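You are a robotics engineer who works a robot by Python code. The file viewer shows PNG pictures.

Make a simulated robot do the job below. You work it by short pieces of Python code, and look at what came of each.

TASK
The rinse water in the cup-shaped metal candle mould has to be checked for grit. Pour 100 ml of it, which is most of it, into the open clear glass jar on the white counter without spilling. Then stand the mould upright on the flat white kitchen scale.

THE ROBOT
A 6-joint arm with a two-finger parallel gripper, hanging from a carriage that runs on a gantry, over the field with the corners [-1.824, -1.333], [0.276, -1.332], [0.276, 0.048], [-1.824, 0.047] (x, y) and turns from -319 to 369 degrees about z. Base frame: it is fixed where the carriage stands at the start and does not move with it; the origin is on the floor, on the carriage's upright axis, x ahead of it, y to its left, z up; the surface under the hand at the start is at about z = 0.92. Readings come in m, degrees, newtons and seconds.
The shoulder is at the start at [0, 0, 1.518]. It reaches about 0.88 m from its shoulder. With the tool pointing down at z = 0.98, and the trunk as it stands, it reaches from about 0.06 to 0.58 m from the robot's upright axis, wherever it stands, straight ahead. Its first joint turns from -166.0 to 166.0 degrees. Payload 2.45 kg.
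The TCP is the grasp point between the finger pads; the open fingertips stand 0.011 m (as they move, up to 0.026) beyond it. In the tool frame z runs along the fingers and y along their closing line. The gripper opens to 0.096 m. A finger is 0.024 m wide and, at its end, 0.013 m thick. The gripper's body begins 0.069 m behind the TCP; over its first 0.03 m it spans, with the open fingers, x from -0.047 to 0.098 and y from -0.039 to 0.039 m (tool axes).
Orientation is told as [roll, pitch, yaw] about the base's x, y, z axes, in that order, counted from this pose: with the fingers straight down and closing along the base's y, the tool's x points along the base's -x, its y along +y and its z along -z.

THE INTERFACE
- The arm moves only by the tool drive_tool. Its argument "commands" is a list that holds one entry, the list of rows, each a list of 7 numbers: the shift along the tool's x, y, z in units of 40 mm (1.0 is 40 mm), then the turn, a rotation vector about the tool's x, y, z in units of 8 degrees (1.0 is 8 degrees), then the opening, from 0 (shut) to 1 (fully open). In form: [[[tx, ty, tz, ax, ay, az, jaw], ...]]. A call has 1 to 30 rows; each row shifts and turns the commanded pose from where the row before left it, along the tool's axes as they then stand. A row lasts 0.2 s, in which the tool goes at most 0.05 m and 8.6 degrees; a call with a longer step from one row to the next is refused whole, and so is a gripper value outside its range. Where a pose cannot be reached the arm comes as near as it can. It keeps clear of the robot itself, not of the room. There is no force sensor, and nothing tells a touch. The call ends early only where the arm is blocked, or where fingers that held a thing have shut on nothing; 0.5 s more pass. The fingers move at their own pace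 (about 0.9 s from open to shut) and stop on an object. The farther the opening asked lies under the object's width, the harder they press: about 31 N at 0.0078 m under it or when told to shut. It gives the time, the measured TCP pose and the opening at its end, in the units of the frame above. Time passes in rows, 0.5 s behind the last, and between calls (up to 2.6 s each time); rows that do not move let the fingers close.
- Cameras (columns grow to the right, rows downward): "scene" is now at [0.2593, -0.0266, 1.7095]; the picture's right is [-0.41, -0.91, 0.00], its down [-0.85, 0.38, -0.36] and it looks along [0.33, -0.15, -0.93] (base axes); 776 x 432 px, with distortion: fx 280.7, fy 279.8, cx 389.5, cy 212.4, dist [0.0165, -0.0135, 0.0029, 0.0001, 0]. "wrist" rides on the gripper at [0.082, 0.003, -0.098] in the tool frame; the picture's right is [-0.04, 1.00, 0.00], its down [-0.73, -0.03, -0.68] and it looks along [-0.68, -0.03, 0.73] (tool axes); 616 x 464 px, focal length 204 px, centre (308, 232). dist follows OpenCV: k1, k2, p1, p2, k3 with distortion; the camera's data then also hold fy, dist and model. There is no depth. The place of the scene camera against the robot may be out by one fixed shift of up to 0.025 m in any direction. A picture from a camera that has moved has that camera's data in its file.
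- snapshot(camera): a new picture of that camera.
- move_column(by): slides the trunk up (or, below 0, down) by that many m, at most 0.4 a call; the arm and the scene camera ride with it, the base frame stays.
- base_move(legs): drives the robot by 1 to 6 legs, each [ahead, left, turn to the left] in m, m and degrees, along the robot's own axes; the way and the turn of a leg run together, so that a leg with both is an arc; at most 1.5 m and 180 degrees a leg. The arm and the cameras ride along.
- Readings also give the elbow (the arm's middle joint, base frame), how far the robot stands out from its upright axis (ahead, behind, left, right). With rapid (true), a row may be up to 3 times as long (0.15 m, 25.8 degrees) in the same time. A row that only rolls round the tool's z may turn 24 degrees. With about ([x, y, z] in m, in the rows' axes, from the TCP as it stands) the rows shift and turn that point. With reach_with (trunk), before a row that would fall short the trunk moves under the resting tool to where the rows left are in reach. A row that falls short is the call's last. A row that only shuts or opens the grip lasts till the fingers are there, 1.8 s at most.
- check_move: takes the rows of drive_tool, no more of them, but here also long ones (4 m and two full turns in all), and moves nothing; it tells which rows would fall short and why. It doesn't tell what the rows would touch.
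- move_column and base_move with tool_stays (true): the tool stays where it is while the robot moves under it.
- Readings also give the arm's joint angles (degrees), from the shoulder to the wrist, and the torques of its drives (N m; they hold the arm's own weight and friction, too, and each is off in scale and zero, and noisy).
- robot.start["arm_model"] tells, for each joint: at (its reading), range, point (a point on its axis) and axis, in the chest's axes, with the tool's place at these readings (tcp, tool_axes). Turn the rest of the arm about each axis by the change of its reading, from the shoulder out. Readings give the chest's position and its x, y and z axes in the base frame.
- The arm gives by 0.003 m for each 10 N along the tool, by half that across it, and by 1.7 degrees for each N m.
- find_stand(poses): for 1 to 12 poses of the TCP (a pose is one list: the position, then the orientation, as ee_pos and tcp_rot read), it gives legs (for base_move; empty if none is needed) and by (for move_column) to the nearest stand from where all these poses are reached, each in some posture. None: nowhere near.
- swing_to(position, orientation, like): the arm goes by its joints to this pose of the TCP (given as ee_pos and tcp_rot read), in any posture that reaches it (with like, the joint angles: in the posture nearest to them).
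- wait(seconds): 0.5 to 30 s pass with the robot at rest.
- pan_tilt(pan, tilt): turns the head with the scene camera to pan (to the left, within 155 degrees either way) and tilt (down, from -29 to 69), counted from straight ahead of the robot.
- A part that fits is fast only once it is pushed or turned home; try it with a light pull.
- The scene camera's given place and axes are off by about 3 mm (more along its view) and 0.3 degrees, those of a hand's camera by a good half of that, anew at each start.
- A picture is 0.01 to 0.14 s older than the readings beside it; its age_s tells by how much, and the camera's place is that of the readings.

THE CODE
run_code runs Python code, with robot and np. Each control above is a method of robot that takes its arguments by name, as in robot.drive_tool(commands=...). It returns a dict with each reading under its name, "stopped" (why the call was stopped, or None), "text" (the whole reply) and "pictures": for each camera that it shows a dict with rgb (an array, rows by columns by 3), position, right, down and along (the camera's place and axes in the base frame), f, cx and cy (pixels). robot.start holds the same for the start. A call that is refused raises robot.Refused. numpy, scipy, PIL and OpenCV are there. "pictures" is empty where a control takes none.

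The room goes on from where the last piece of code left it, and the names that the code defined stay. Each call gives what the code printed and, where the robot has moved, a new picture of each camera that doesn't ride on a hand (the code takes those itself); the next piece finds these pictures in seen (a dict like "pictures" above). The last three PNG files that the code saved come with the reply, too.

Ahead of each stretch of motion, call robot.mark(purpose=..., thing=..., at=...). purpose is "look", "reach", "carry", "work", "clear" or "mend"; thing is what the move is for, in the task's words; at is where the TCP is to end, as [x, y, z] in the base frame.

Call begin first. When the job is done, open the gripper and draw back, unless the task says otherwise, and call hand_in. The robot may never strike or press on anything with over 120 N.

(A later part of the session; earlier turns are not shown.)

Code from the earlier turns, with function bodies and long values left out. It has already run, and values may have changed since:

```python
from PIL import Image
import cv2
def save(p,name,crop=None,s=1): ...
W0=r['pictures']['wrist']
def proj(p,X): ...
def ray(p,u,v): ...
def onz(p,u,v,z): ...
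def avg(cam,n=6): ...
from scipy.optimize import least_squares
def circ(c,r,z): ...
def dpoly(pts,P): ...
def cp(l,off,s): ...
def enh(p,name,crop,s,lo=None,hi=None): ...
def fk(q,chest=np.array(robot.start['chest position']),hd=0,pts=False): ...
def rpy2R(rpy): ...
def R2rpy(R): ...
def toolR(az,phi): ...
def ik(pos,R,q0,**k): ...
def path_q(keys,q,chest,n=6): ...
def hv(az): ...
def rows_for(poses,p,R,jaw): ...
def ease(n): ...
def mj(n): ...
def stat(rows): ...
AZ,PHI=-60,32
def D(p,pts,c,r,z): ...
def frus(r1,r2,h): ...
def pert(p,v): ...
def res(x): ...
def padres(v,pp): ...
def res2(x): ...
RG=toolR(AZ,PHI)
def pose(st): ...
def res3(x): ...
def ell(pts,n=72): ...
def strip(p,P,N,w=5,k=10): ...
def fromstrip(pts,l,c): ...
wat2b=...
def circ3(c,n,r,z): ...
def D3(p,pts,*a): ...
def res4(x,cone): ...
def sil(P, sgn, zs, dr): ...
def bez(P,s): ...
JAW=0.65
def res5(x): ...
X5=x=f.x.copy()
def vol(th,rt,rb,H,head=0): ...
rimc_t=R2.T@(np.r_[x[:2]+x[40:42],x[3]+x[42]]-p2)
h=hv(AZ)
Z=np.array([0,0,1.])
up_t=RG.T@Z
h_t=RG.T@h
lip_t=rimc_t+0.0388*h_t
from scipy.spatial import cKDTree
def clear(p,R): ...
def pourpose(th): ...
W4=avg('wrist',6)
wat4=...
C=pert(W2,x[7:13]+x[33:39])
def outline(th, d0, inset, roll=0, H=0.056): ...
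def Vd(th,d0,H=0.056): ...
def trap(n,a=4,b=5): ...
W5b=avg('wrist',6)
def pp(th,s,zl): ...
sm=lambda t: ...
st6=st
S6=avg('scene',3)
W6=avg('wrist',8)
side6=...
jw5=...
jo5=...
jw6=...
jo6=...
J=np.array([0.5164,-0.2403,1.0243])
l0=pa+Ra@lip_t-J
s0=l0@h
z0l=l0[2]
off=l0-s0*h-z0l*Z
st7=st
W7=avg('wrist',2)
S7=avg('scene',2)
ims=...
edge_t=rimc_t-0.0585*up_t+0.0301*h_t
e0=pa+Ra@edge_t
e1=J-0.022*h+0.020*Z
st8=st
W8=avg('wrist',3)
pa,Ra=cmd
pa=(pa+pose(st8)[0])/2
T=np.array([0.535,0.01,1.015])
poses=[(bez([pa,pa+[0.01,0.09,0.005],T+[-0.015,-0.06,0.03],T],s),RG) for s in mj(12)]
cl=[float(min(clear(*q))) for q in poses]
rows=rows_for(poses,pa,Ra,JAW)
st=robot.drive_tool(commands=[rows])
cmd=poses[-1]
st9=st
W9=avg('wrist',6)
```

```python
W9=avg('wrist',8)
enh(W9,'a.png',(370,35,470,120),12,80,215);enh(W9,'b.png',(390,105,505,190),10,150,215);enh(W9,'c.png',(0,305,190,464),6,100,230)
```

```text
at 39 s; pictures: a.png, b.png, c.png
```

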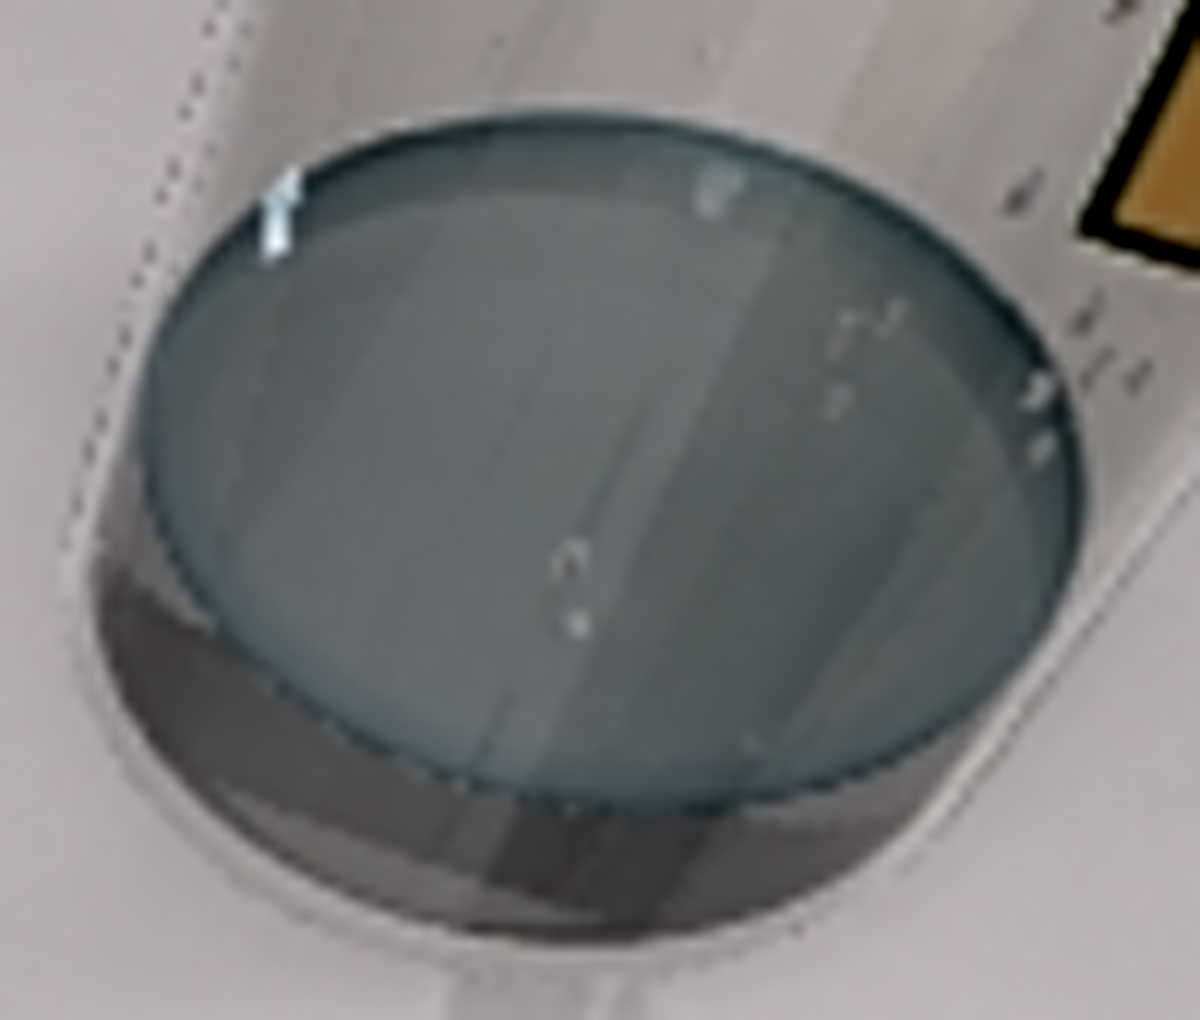

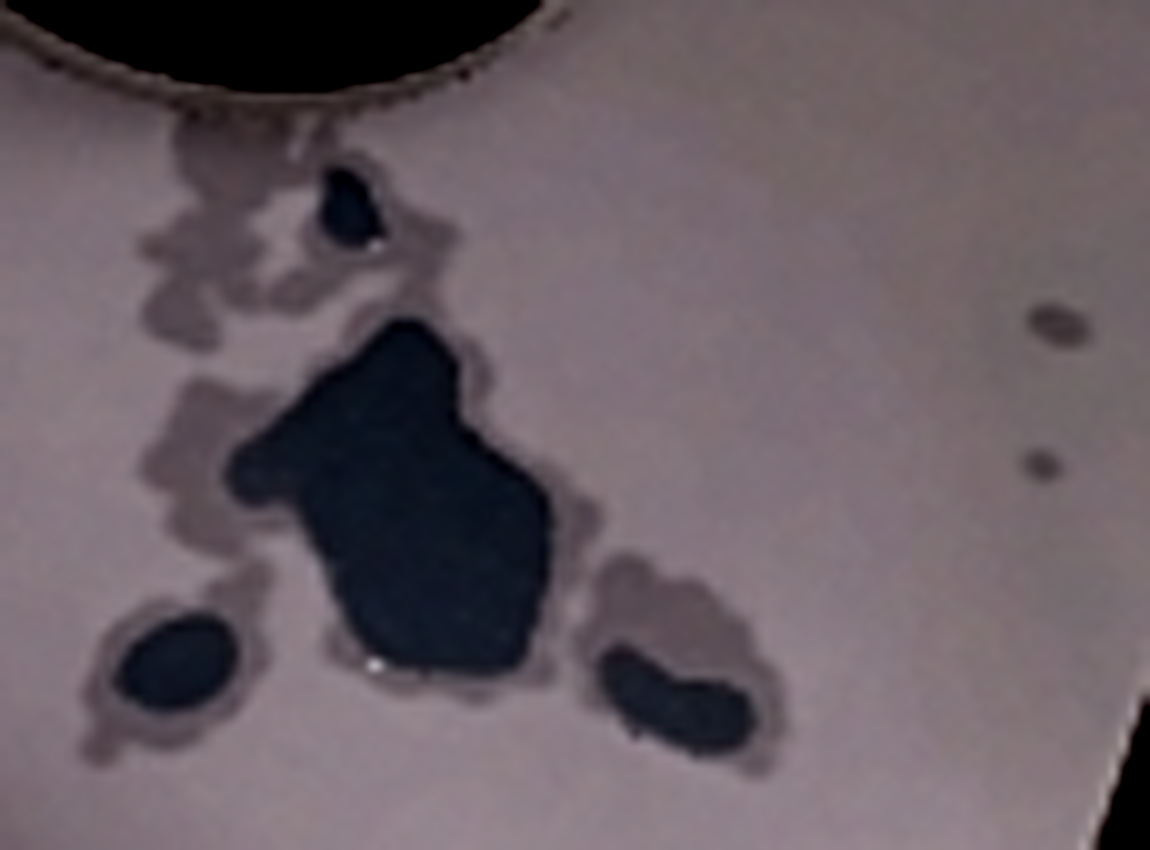

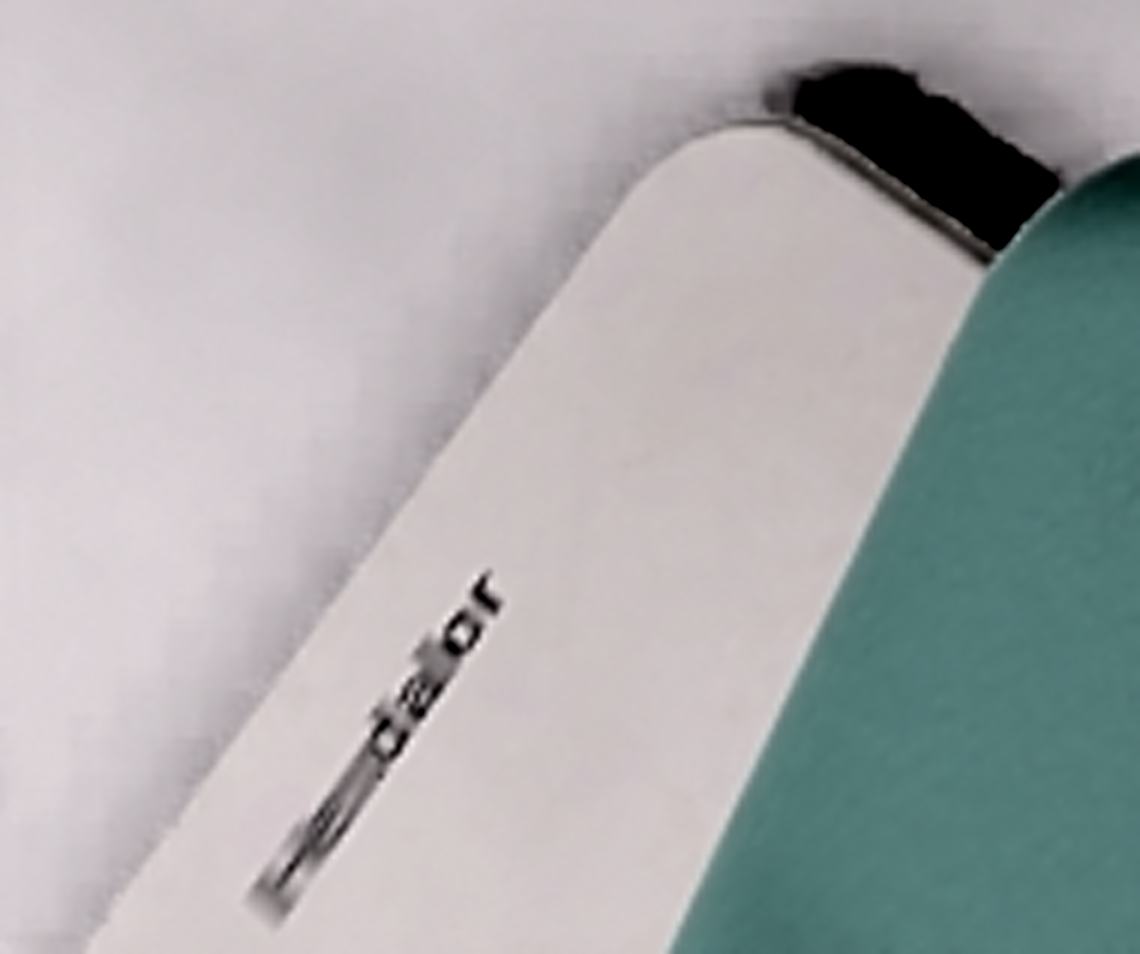

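```python
top9=cp([(570,110),(440,122),(330,160),(200,260),(150,350),(137,440),(170,560),(260,675),(380,757),(520,803),(660,818),(800,803),(920,750),(1020,660),(1075,560),(1086,480),(1055,360),(970,255),(850,172),(720,124)],(370,35),12)
bot9=cp([(92,600),(120,695),(185,785),(280,862),(400,918),(520,941),(620,944),(740,927),(830,888),(900,835)],(370,35),12)
F=pert(W9,X5[7:13])
g=least_squares(lambda y:np.r_[D(F,top9,y[:2],y[2],y[3]),D(F,bot9,y[:2],y[2],0.926)],[0.516,-0.24,0.046,0.94],x_scale=0.01)
print(g.x.round(4),np.abs(g.fun).mean(),'ml',np.pi*g.x[2]**2*(g.x[3]-0.926)*1e6)
wat8=cp([(640,378),(540,395),(450,455),(400,540),(385,630),(410,735),(470,815),(550,860),(640,871),(740,852),(820,795),(872,710),(890,620),(865,515),(800,435),(720,392)],(200,130),6)
RT=0.0381;SL=(RT-0.0277)/0.056
k=least_squares(lambda y:dpoly(wat8,proj(C,outline(0.01,y[0],0,0,H=0.06))),[0.05],x_scale=0.01);print('left',k.x,Vd(0.01,k.x[0]))
m=W9['rgb'][120:185,395:475,0]<163;vv,uu=np.nonzero(m)
a_=onz(F,430,158,.92);ar=np.linalg.norm(np.cross(onz(F,431,158,.92)-a_,onz(F,430,159,.92)-a_));print('puddle cm2',m.sum()*ar*1e4)
def tri(obs):
    A_=np.zeros((3,3));b=np.zeros(3)
    for P,uv in obs:
        P=pert(P,X5[7:13]);d=ray(P,*uv);M=np.eye(3)-np.outer(d,d);A_+=M;b+=M@P['position']
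    X=np.linalg.solve(A_,b);return X.round(4),[(proj(pert(P,X5[7:13]),X)[0]-uv).round(1) for P,uv in obs]
print(tri([(W9,cp((497,583),(0,305),6)),(W0,cp((425,836),(270,160),6)),(W4,(167/2,834/2))]))
print(tri([(W9,cp((265,910),(0,305),6)),(W0,cp((588,833),(270,160),6)),(W4,(146/2,882/2))]))
print(tri([(W7,cp((272,965),(200,130),6)),(W0,cp((275,287),(270,160),6))]))
for z in (0.936,0.94,0.944):
    print(z,'right edge y',[onz(pert(P,X5[7:13]),*uv,z)[:2].round(4) for P,uv in[(W9,cp((900,208),(0,305),6)),(W0,cp((150,700),(270,160),6)),(W0,cp((100,330),(270,160),6)),(W0,cp((1150,280),(270,160),6))]])
```

```text
[ 0.5176 -0.2368  0.0463  0.9411] 0.19872868407996377 ml 101.47245603971092
left [0.04802596] 20.15858648842152
puddle cm2 14.00874867909256
(array([0.637 , 0.2188, 0.9366]), [array([-0.6,  1. ]), array([-0.1,  0.2]), array([ 0.4, -0.6])])
(array([0.6359, 0.2601, 0.9378]), [array([-0.5,  2.4]), array([-0.1,  0.4]), array([ 0.4, -1.2])])
(array([0.4598, 0.183 , 0.9398]), [array([ 0.2, -0.1]), array([0.2, 0.4])])
0.936 right edge y [array([0.6184, 0.1537]), array([0.5748, 0.1531]), array([0.4697, 0.1537]), array([0.4665, 0.3238])]
0.94 right edge y [array([0.6162, 0.1514]), array([0.5691, 0.1538]), array([0.4666, 0.1543]), array([0.4635, 0.3203])]
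0.944 right edge y [array([0.614 , 0.1492]), array([0.5634, 0.1545]), array([0.4635, 0.155 ]), array([0.4605, 0.3167])]
at 39 s; pictures: none, as the robot has not moved
```

```python
AZ2=-28;RP=toolR(AZ2,PHI)
PL=np.array([0.551,0.238,0])-RP@rimc_t;PL[2]=0.9642
pa,Ra=cmd;pa=(pa+pose(st9)[0])/2
poses=[(bez([pa,pa+[0.008,0.12,0.0],PL+[0,0,0.05],PL+[0,0,0.025],PL],s),toolR(AZ+(AZ2-AZ)*sm(s/0.8),PHI)) for s in mj(18)]
rows=rows_for(poses,pa,Ra,JAW);stat(rows)
ck=robot.check_move(commands=[rows])['text'];print(ck,PL)
assert 'every row is in reach' in ck
robot.mark(purpose='carry',thing='metal candle mould, onto the white kitchen scale',at=[float(v) for v in PL])
st=robot.drive_tool(commands=[rows]);print(st['text']);cmd=poses[-1];st10=st
W10=avg('wrist',3);S10=avg('scene',4);save(W10,'w.png',s=2);save(S10,'a.png',(205,205,315,325),8)
```

```text
18 rows, max step mm 33.452969213863575 deg 6.073745647141194
would fall short: row 16 (row 16: the arm is stretched; short by 0.003 m and 0.0 degrees; the last pose is in reach with the trunk moved by -0.1 m; with reach_with the robot looks for a place from which the rows are in reach) [0.55392815 0.23467259 0.9642    ]
Traceback (most recent call last):
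  File "code32", line 8, in <module>
    assert 'every row is in reach' in ck
           ^^^^^^^^^^^^^^^^^^^^^^^^^^^^^
AssertionError
at 39 s; pictures: scene
```

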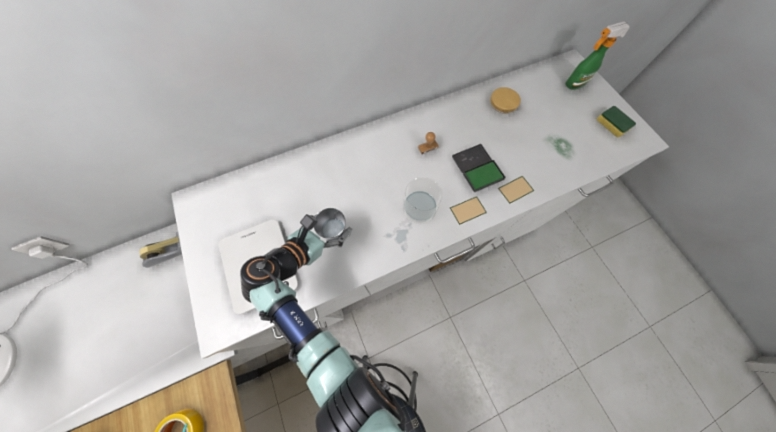

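```python
AZ2=-12;RP=toolR(AZ2,PHI)
PL=np.array([0.549,0.238,0])-RP@rimc_t;PL[2]=0.9642
poses=[(bez([pa,pa+[0.008,0.12,0.0],PL+[0,0,0.05],PL+[0,0,0.025],PL],s),toolR(AZ+(AZ2-AZ)*sm(s/0.9),PHI)) for s in ease(19)]
rows=rows_for(poses,pa,Ra,JAW);stat(rows)
ck=robot.check_move(commands=[rows])['text'];print(ck,PL)
assert 'every row is in reach' in ck
robot.mark(purpose='carry',thing='metal candle mould, onto the white kitchen scale',at=[float(v) for v in PL])
st=robot.drive_tool(commands=[rows]);print(st['text']);cmd=poses[-1];st10=st
W10=avg('wrist',3);S10=avg('scene',4);save(W10,'w.png',s=2);save(S10,'a.png',(205,205,315,325),8)
```

```text
19 rows, max step mm 26.39711767067649 deg 6.215902522836397
every row is in reach [0.55273188 0.23560859 0.9642    ]
t: 43.3
ee_pos: [0.5535, 0.2351, 0.9651]
tcp_rot: [-0.2, 58.1, 167.8]
width: 0.0729
joint angles: [-36.7, 24.7, 0.0, 47.1, -62.9, -45.8, -95.2]
joint torques: [-0.99, 14.97, -0.23, 6.48, -0.49, 0.33, 0.25]
elbow: [0.1478, 0.1105, 1.2106]
joints allow a turn about the tool's z of: [260.0, -70.0]
trunk travel left (down, up): [-0.551, 0.051]
robot x, y, heading: [0.0013, -0.0015, -0.0]
stands out: [0.585, 0.096, 0.326, 0.129]
chest position: [0.0009, -0.0002, 1.5169]
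chest axes: [[1.0, 0.0, 0.0], [0.0, 1.0, 0.0], [0.0, 0.0, 1.0]]
head pan, tilt: [-24.2, 68.8]
at 43 s; pictures: scene, w.png, a.png
```

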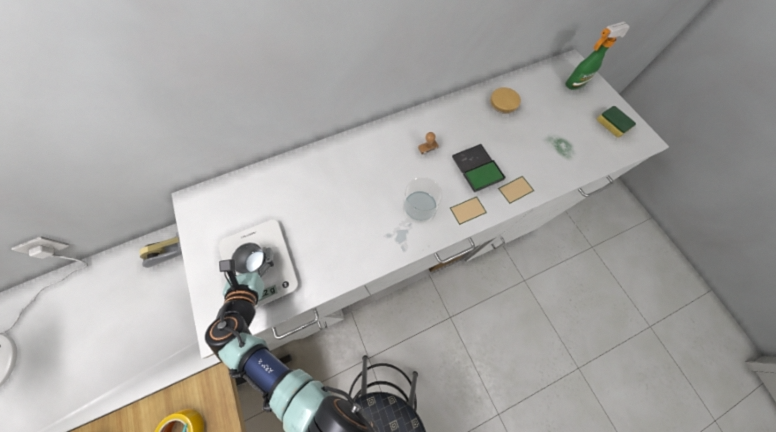

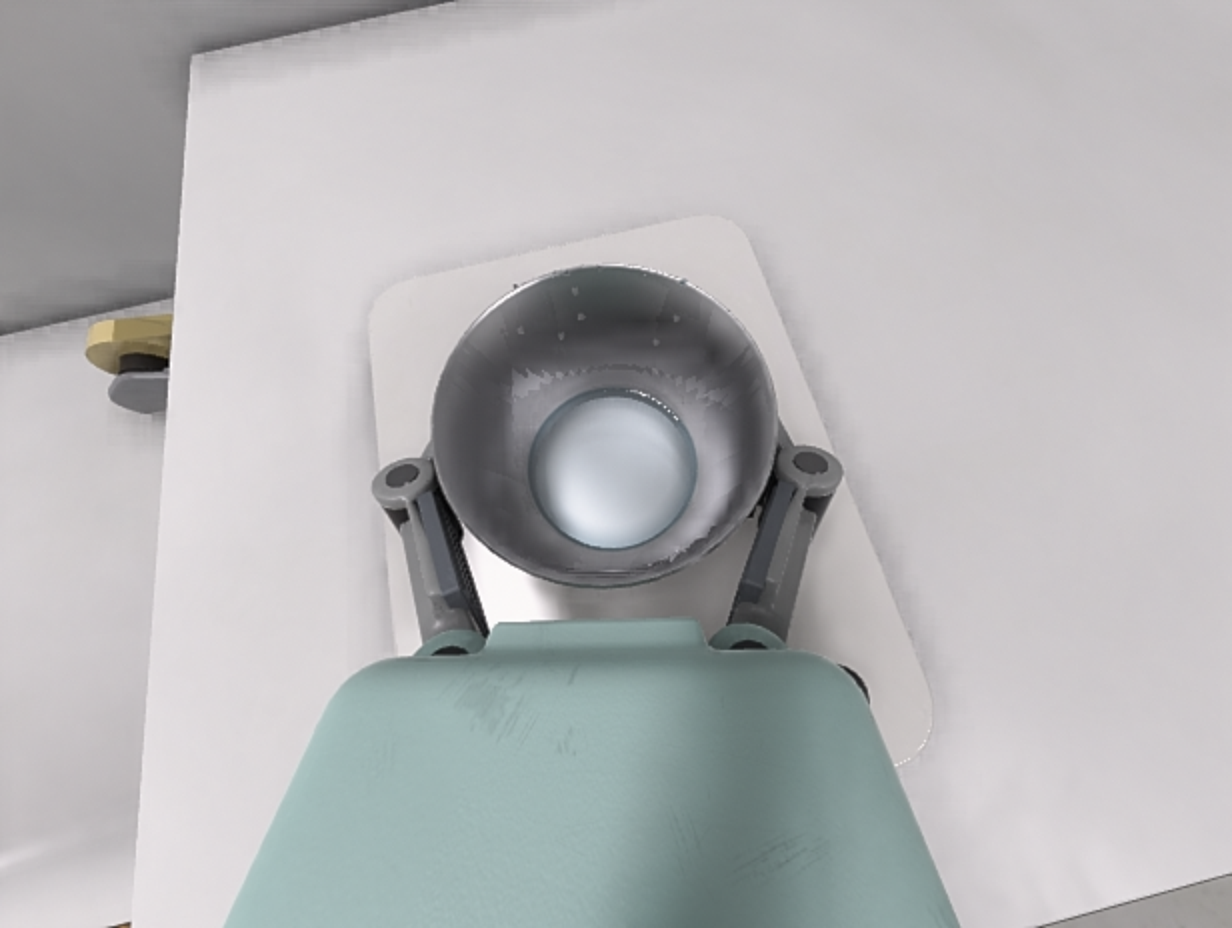

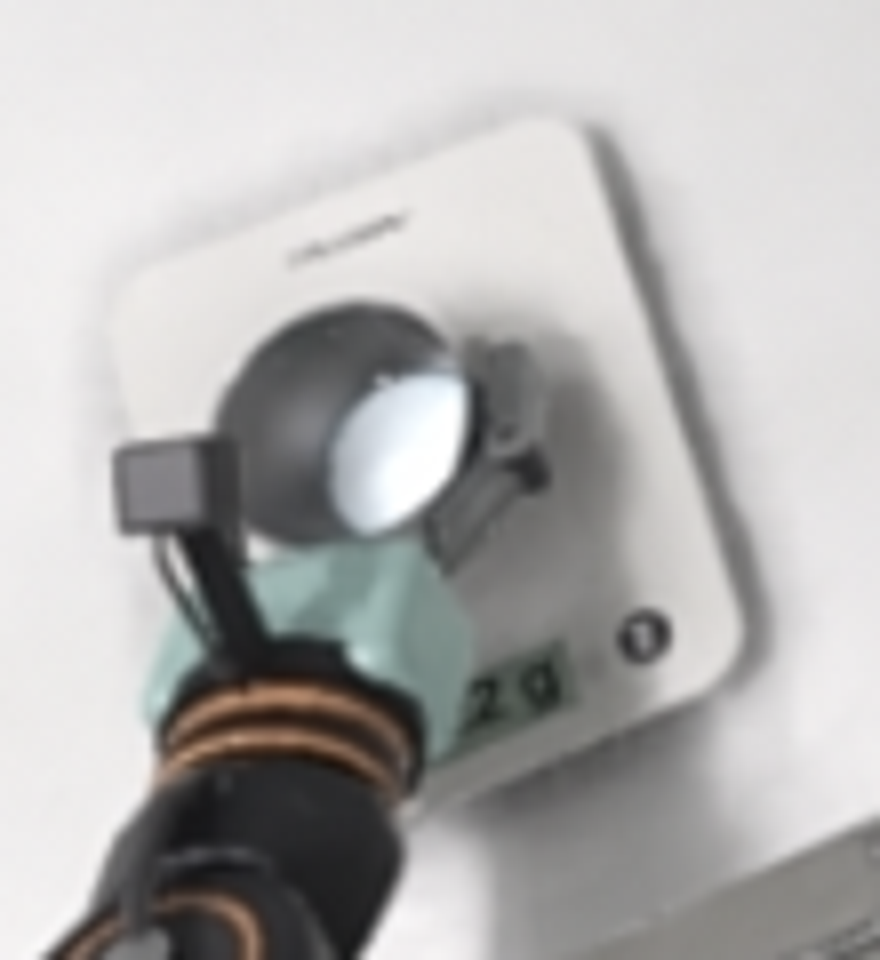

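```python
pa,Ra=cmd;E=pa-0.12*Ra[:,2]+[0,0,0.03]
poses=[(pa,Ra)]+[(bez([pa,pa-0.07*Ra[:,2],E],s),Ra) for s in ease(8)]
rows=rows_for(poses,pa,Ra,1.0);rows[0]=[0,0,0,0,0,0,1.0];stat(rows)
ck=robot.check_move(commands=[rows])['text'];print(ck);assert 'every row is in reach' in ck
robot.mark(purpose='clear',thing='metal candle mould',at=[float(v) for v in E])
st=robot.drive_tool(commands=[rows]);print(st['text']);cmd=poses[-1]
W11=avg('wrist',3);S11=avg('scene',4);save(W11,'w.png',s=2);save(S11,'a.png',(205,130,545,325),4)
```

```text
9 rows, max step mm 25.420118490276735 deg 0.0
every row is in reach
t: 46.0
ee_pos: [0.4527, 0.2566, 1.0588]
tcp_rot: [-0.3, 58.1, 167.8]
width: 0.0959
joint angles: [-47.8, 9.2, 0.0, 87.8, -51.8, -68.8, -113.1]
joint torques: [-0.82, 11.64, -0.34, 8.18, -1.16, 0.47, 0.12]
elbow: [0.0633, 0.0682, 1.1742]
joints allow a turn about the tool's z of: [280.0, -60.0]
trunk travel left (down, up): [-0.551, 0.051]
robot x, y, heading: [0.0013, -0.0015, -0.0]
stands out: [0.48, 0.097, 0.352, 0.129]
chest position: [0.0009, -0.0002, 1.5168]
chest axes: [[1.0, 0.0, 0.0], [0.0, 1.0, 0.0], [0.0, 0.0, 1.0]]
head pan, tilt: [-24.2, 68.8]
at 46 s; pictures: scene, w.png, a.png
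```

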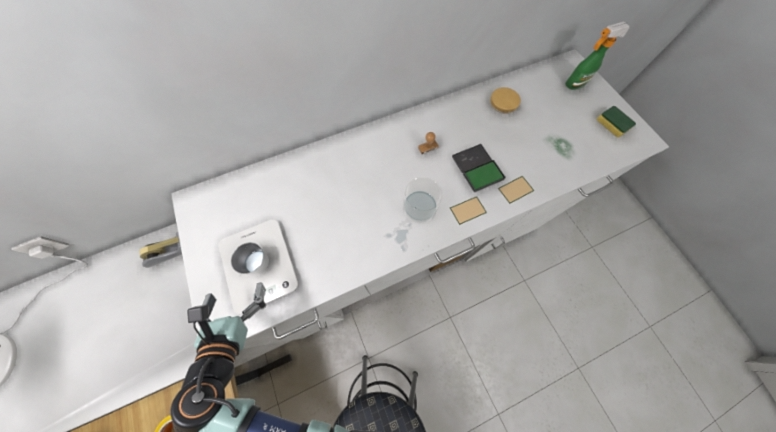

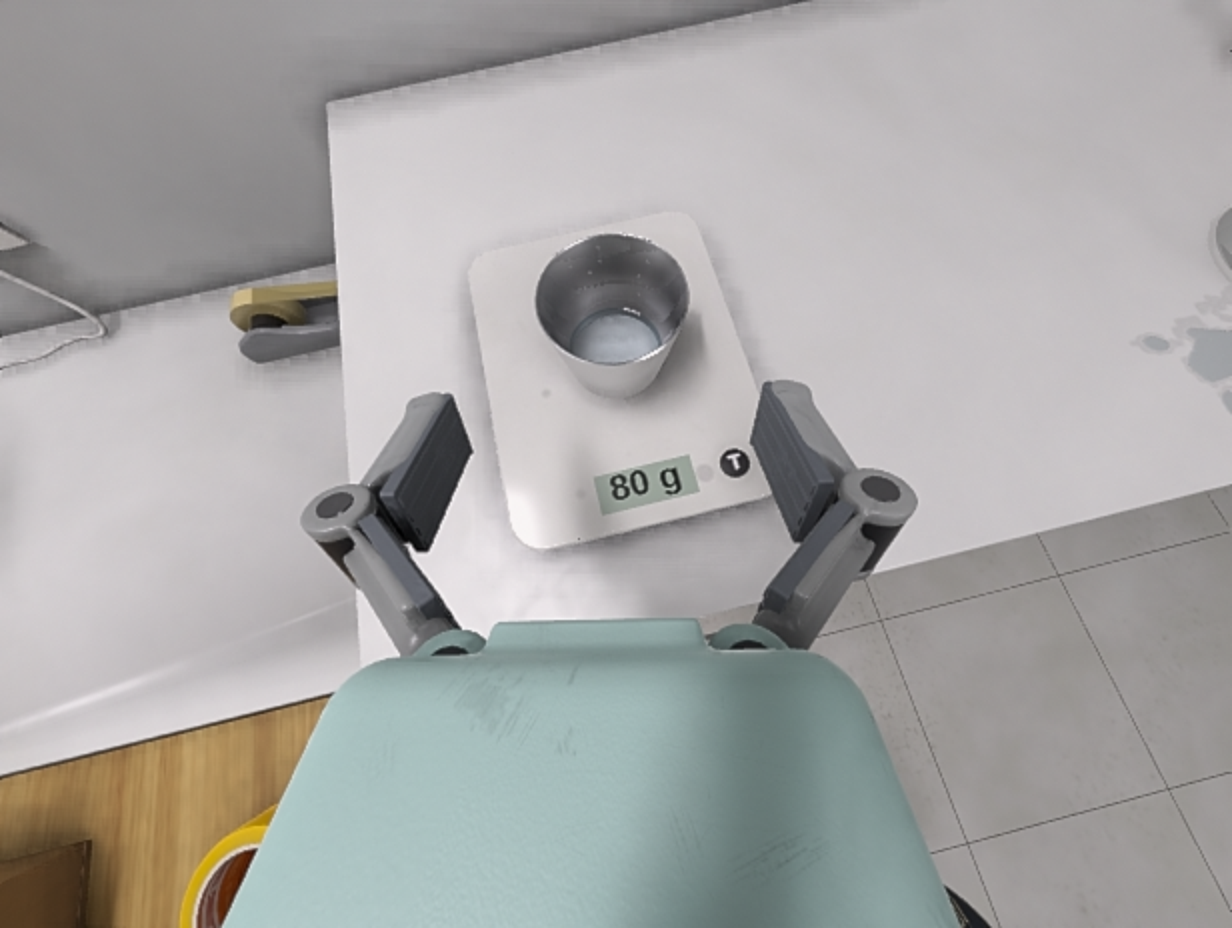

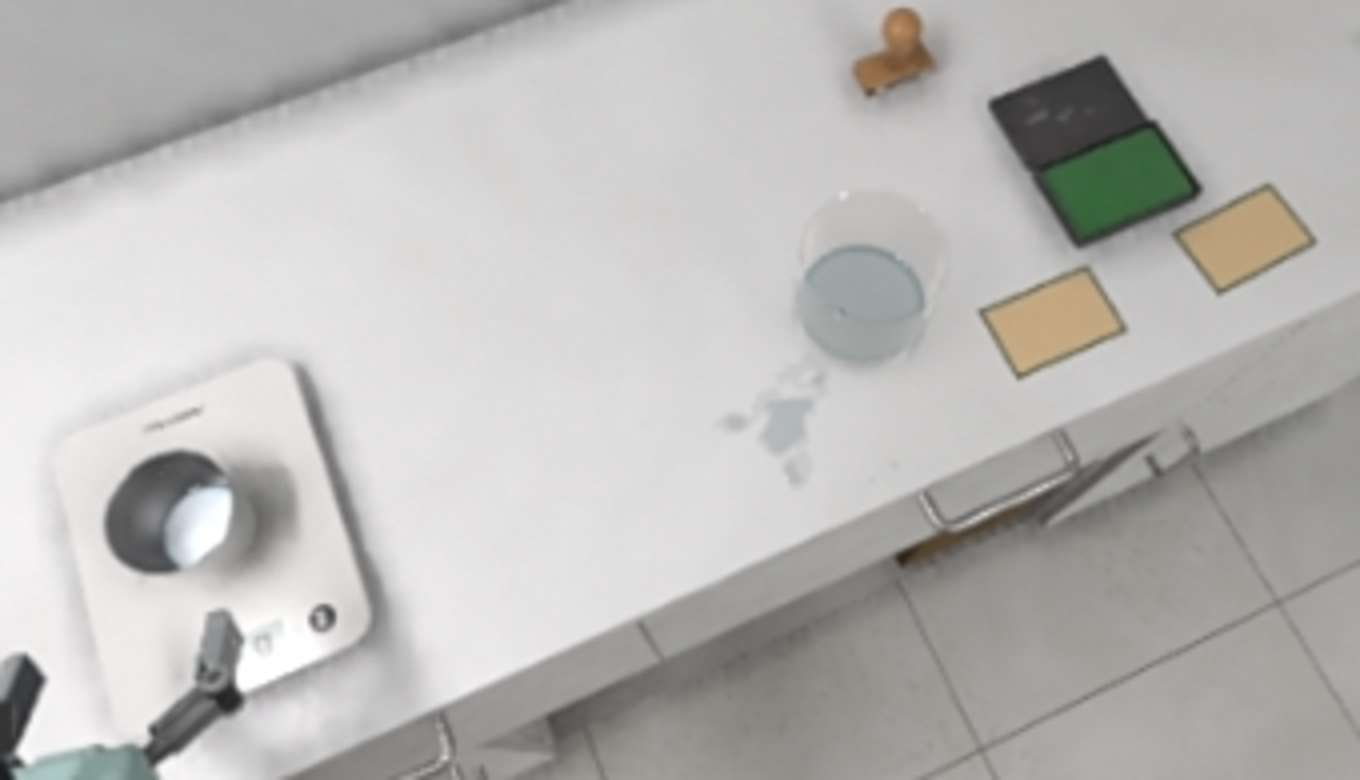

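Request:
hand_in()

```text
Handed in.
```

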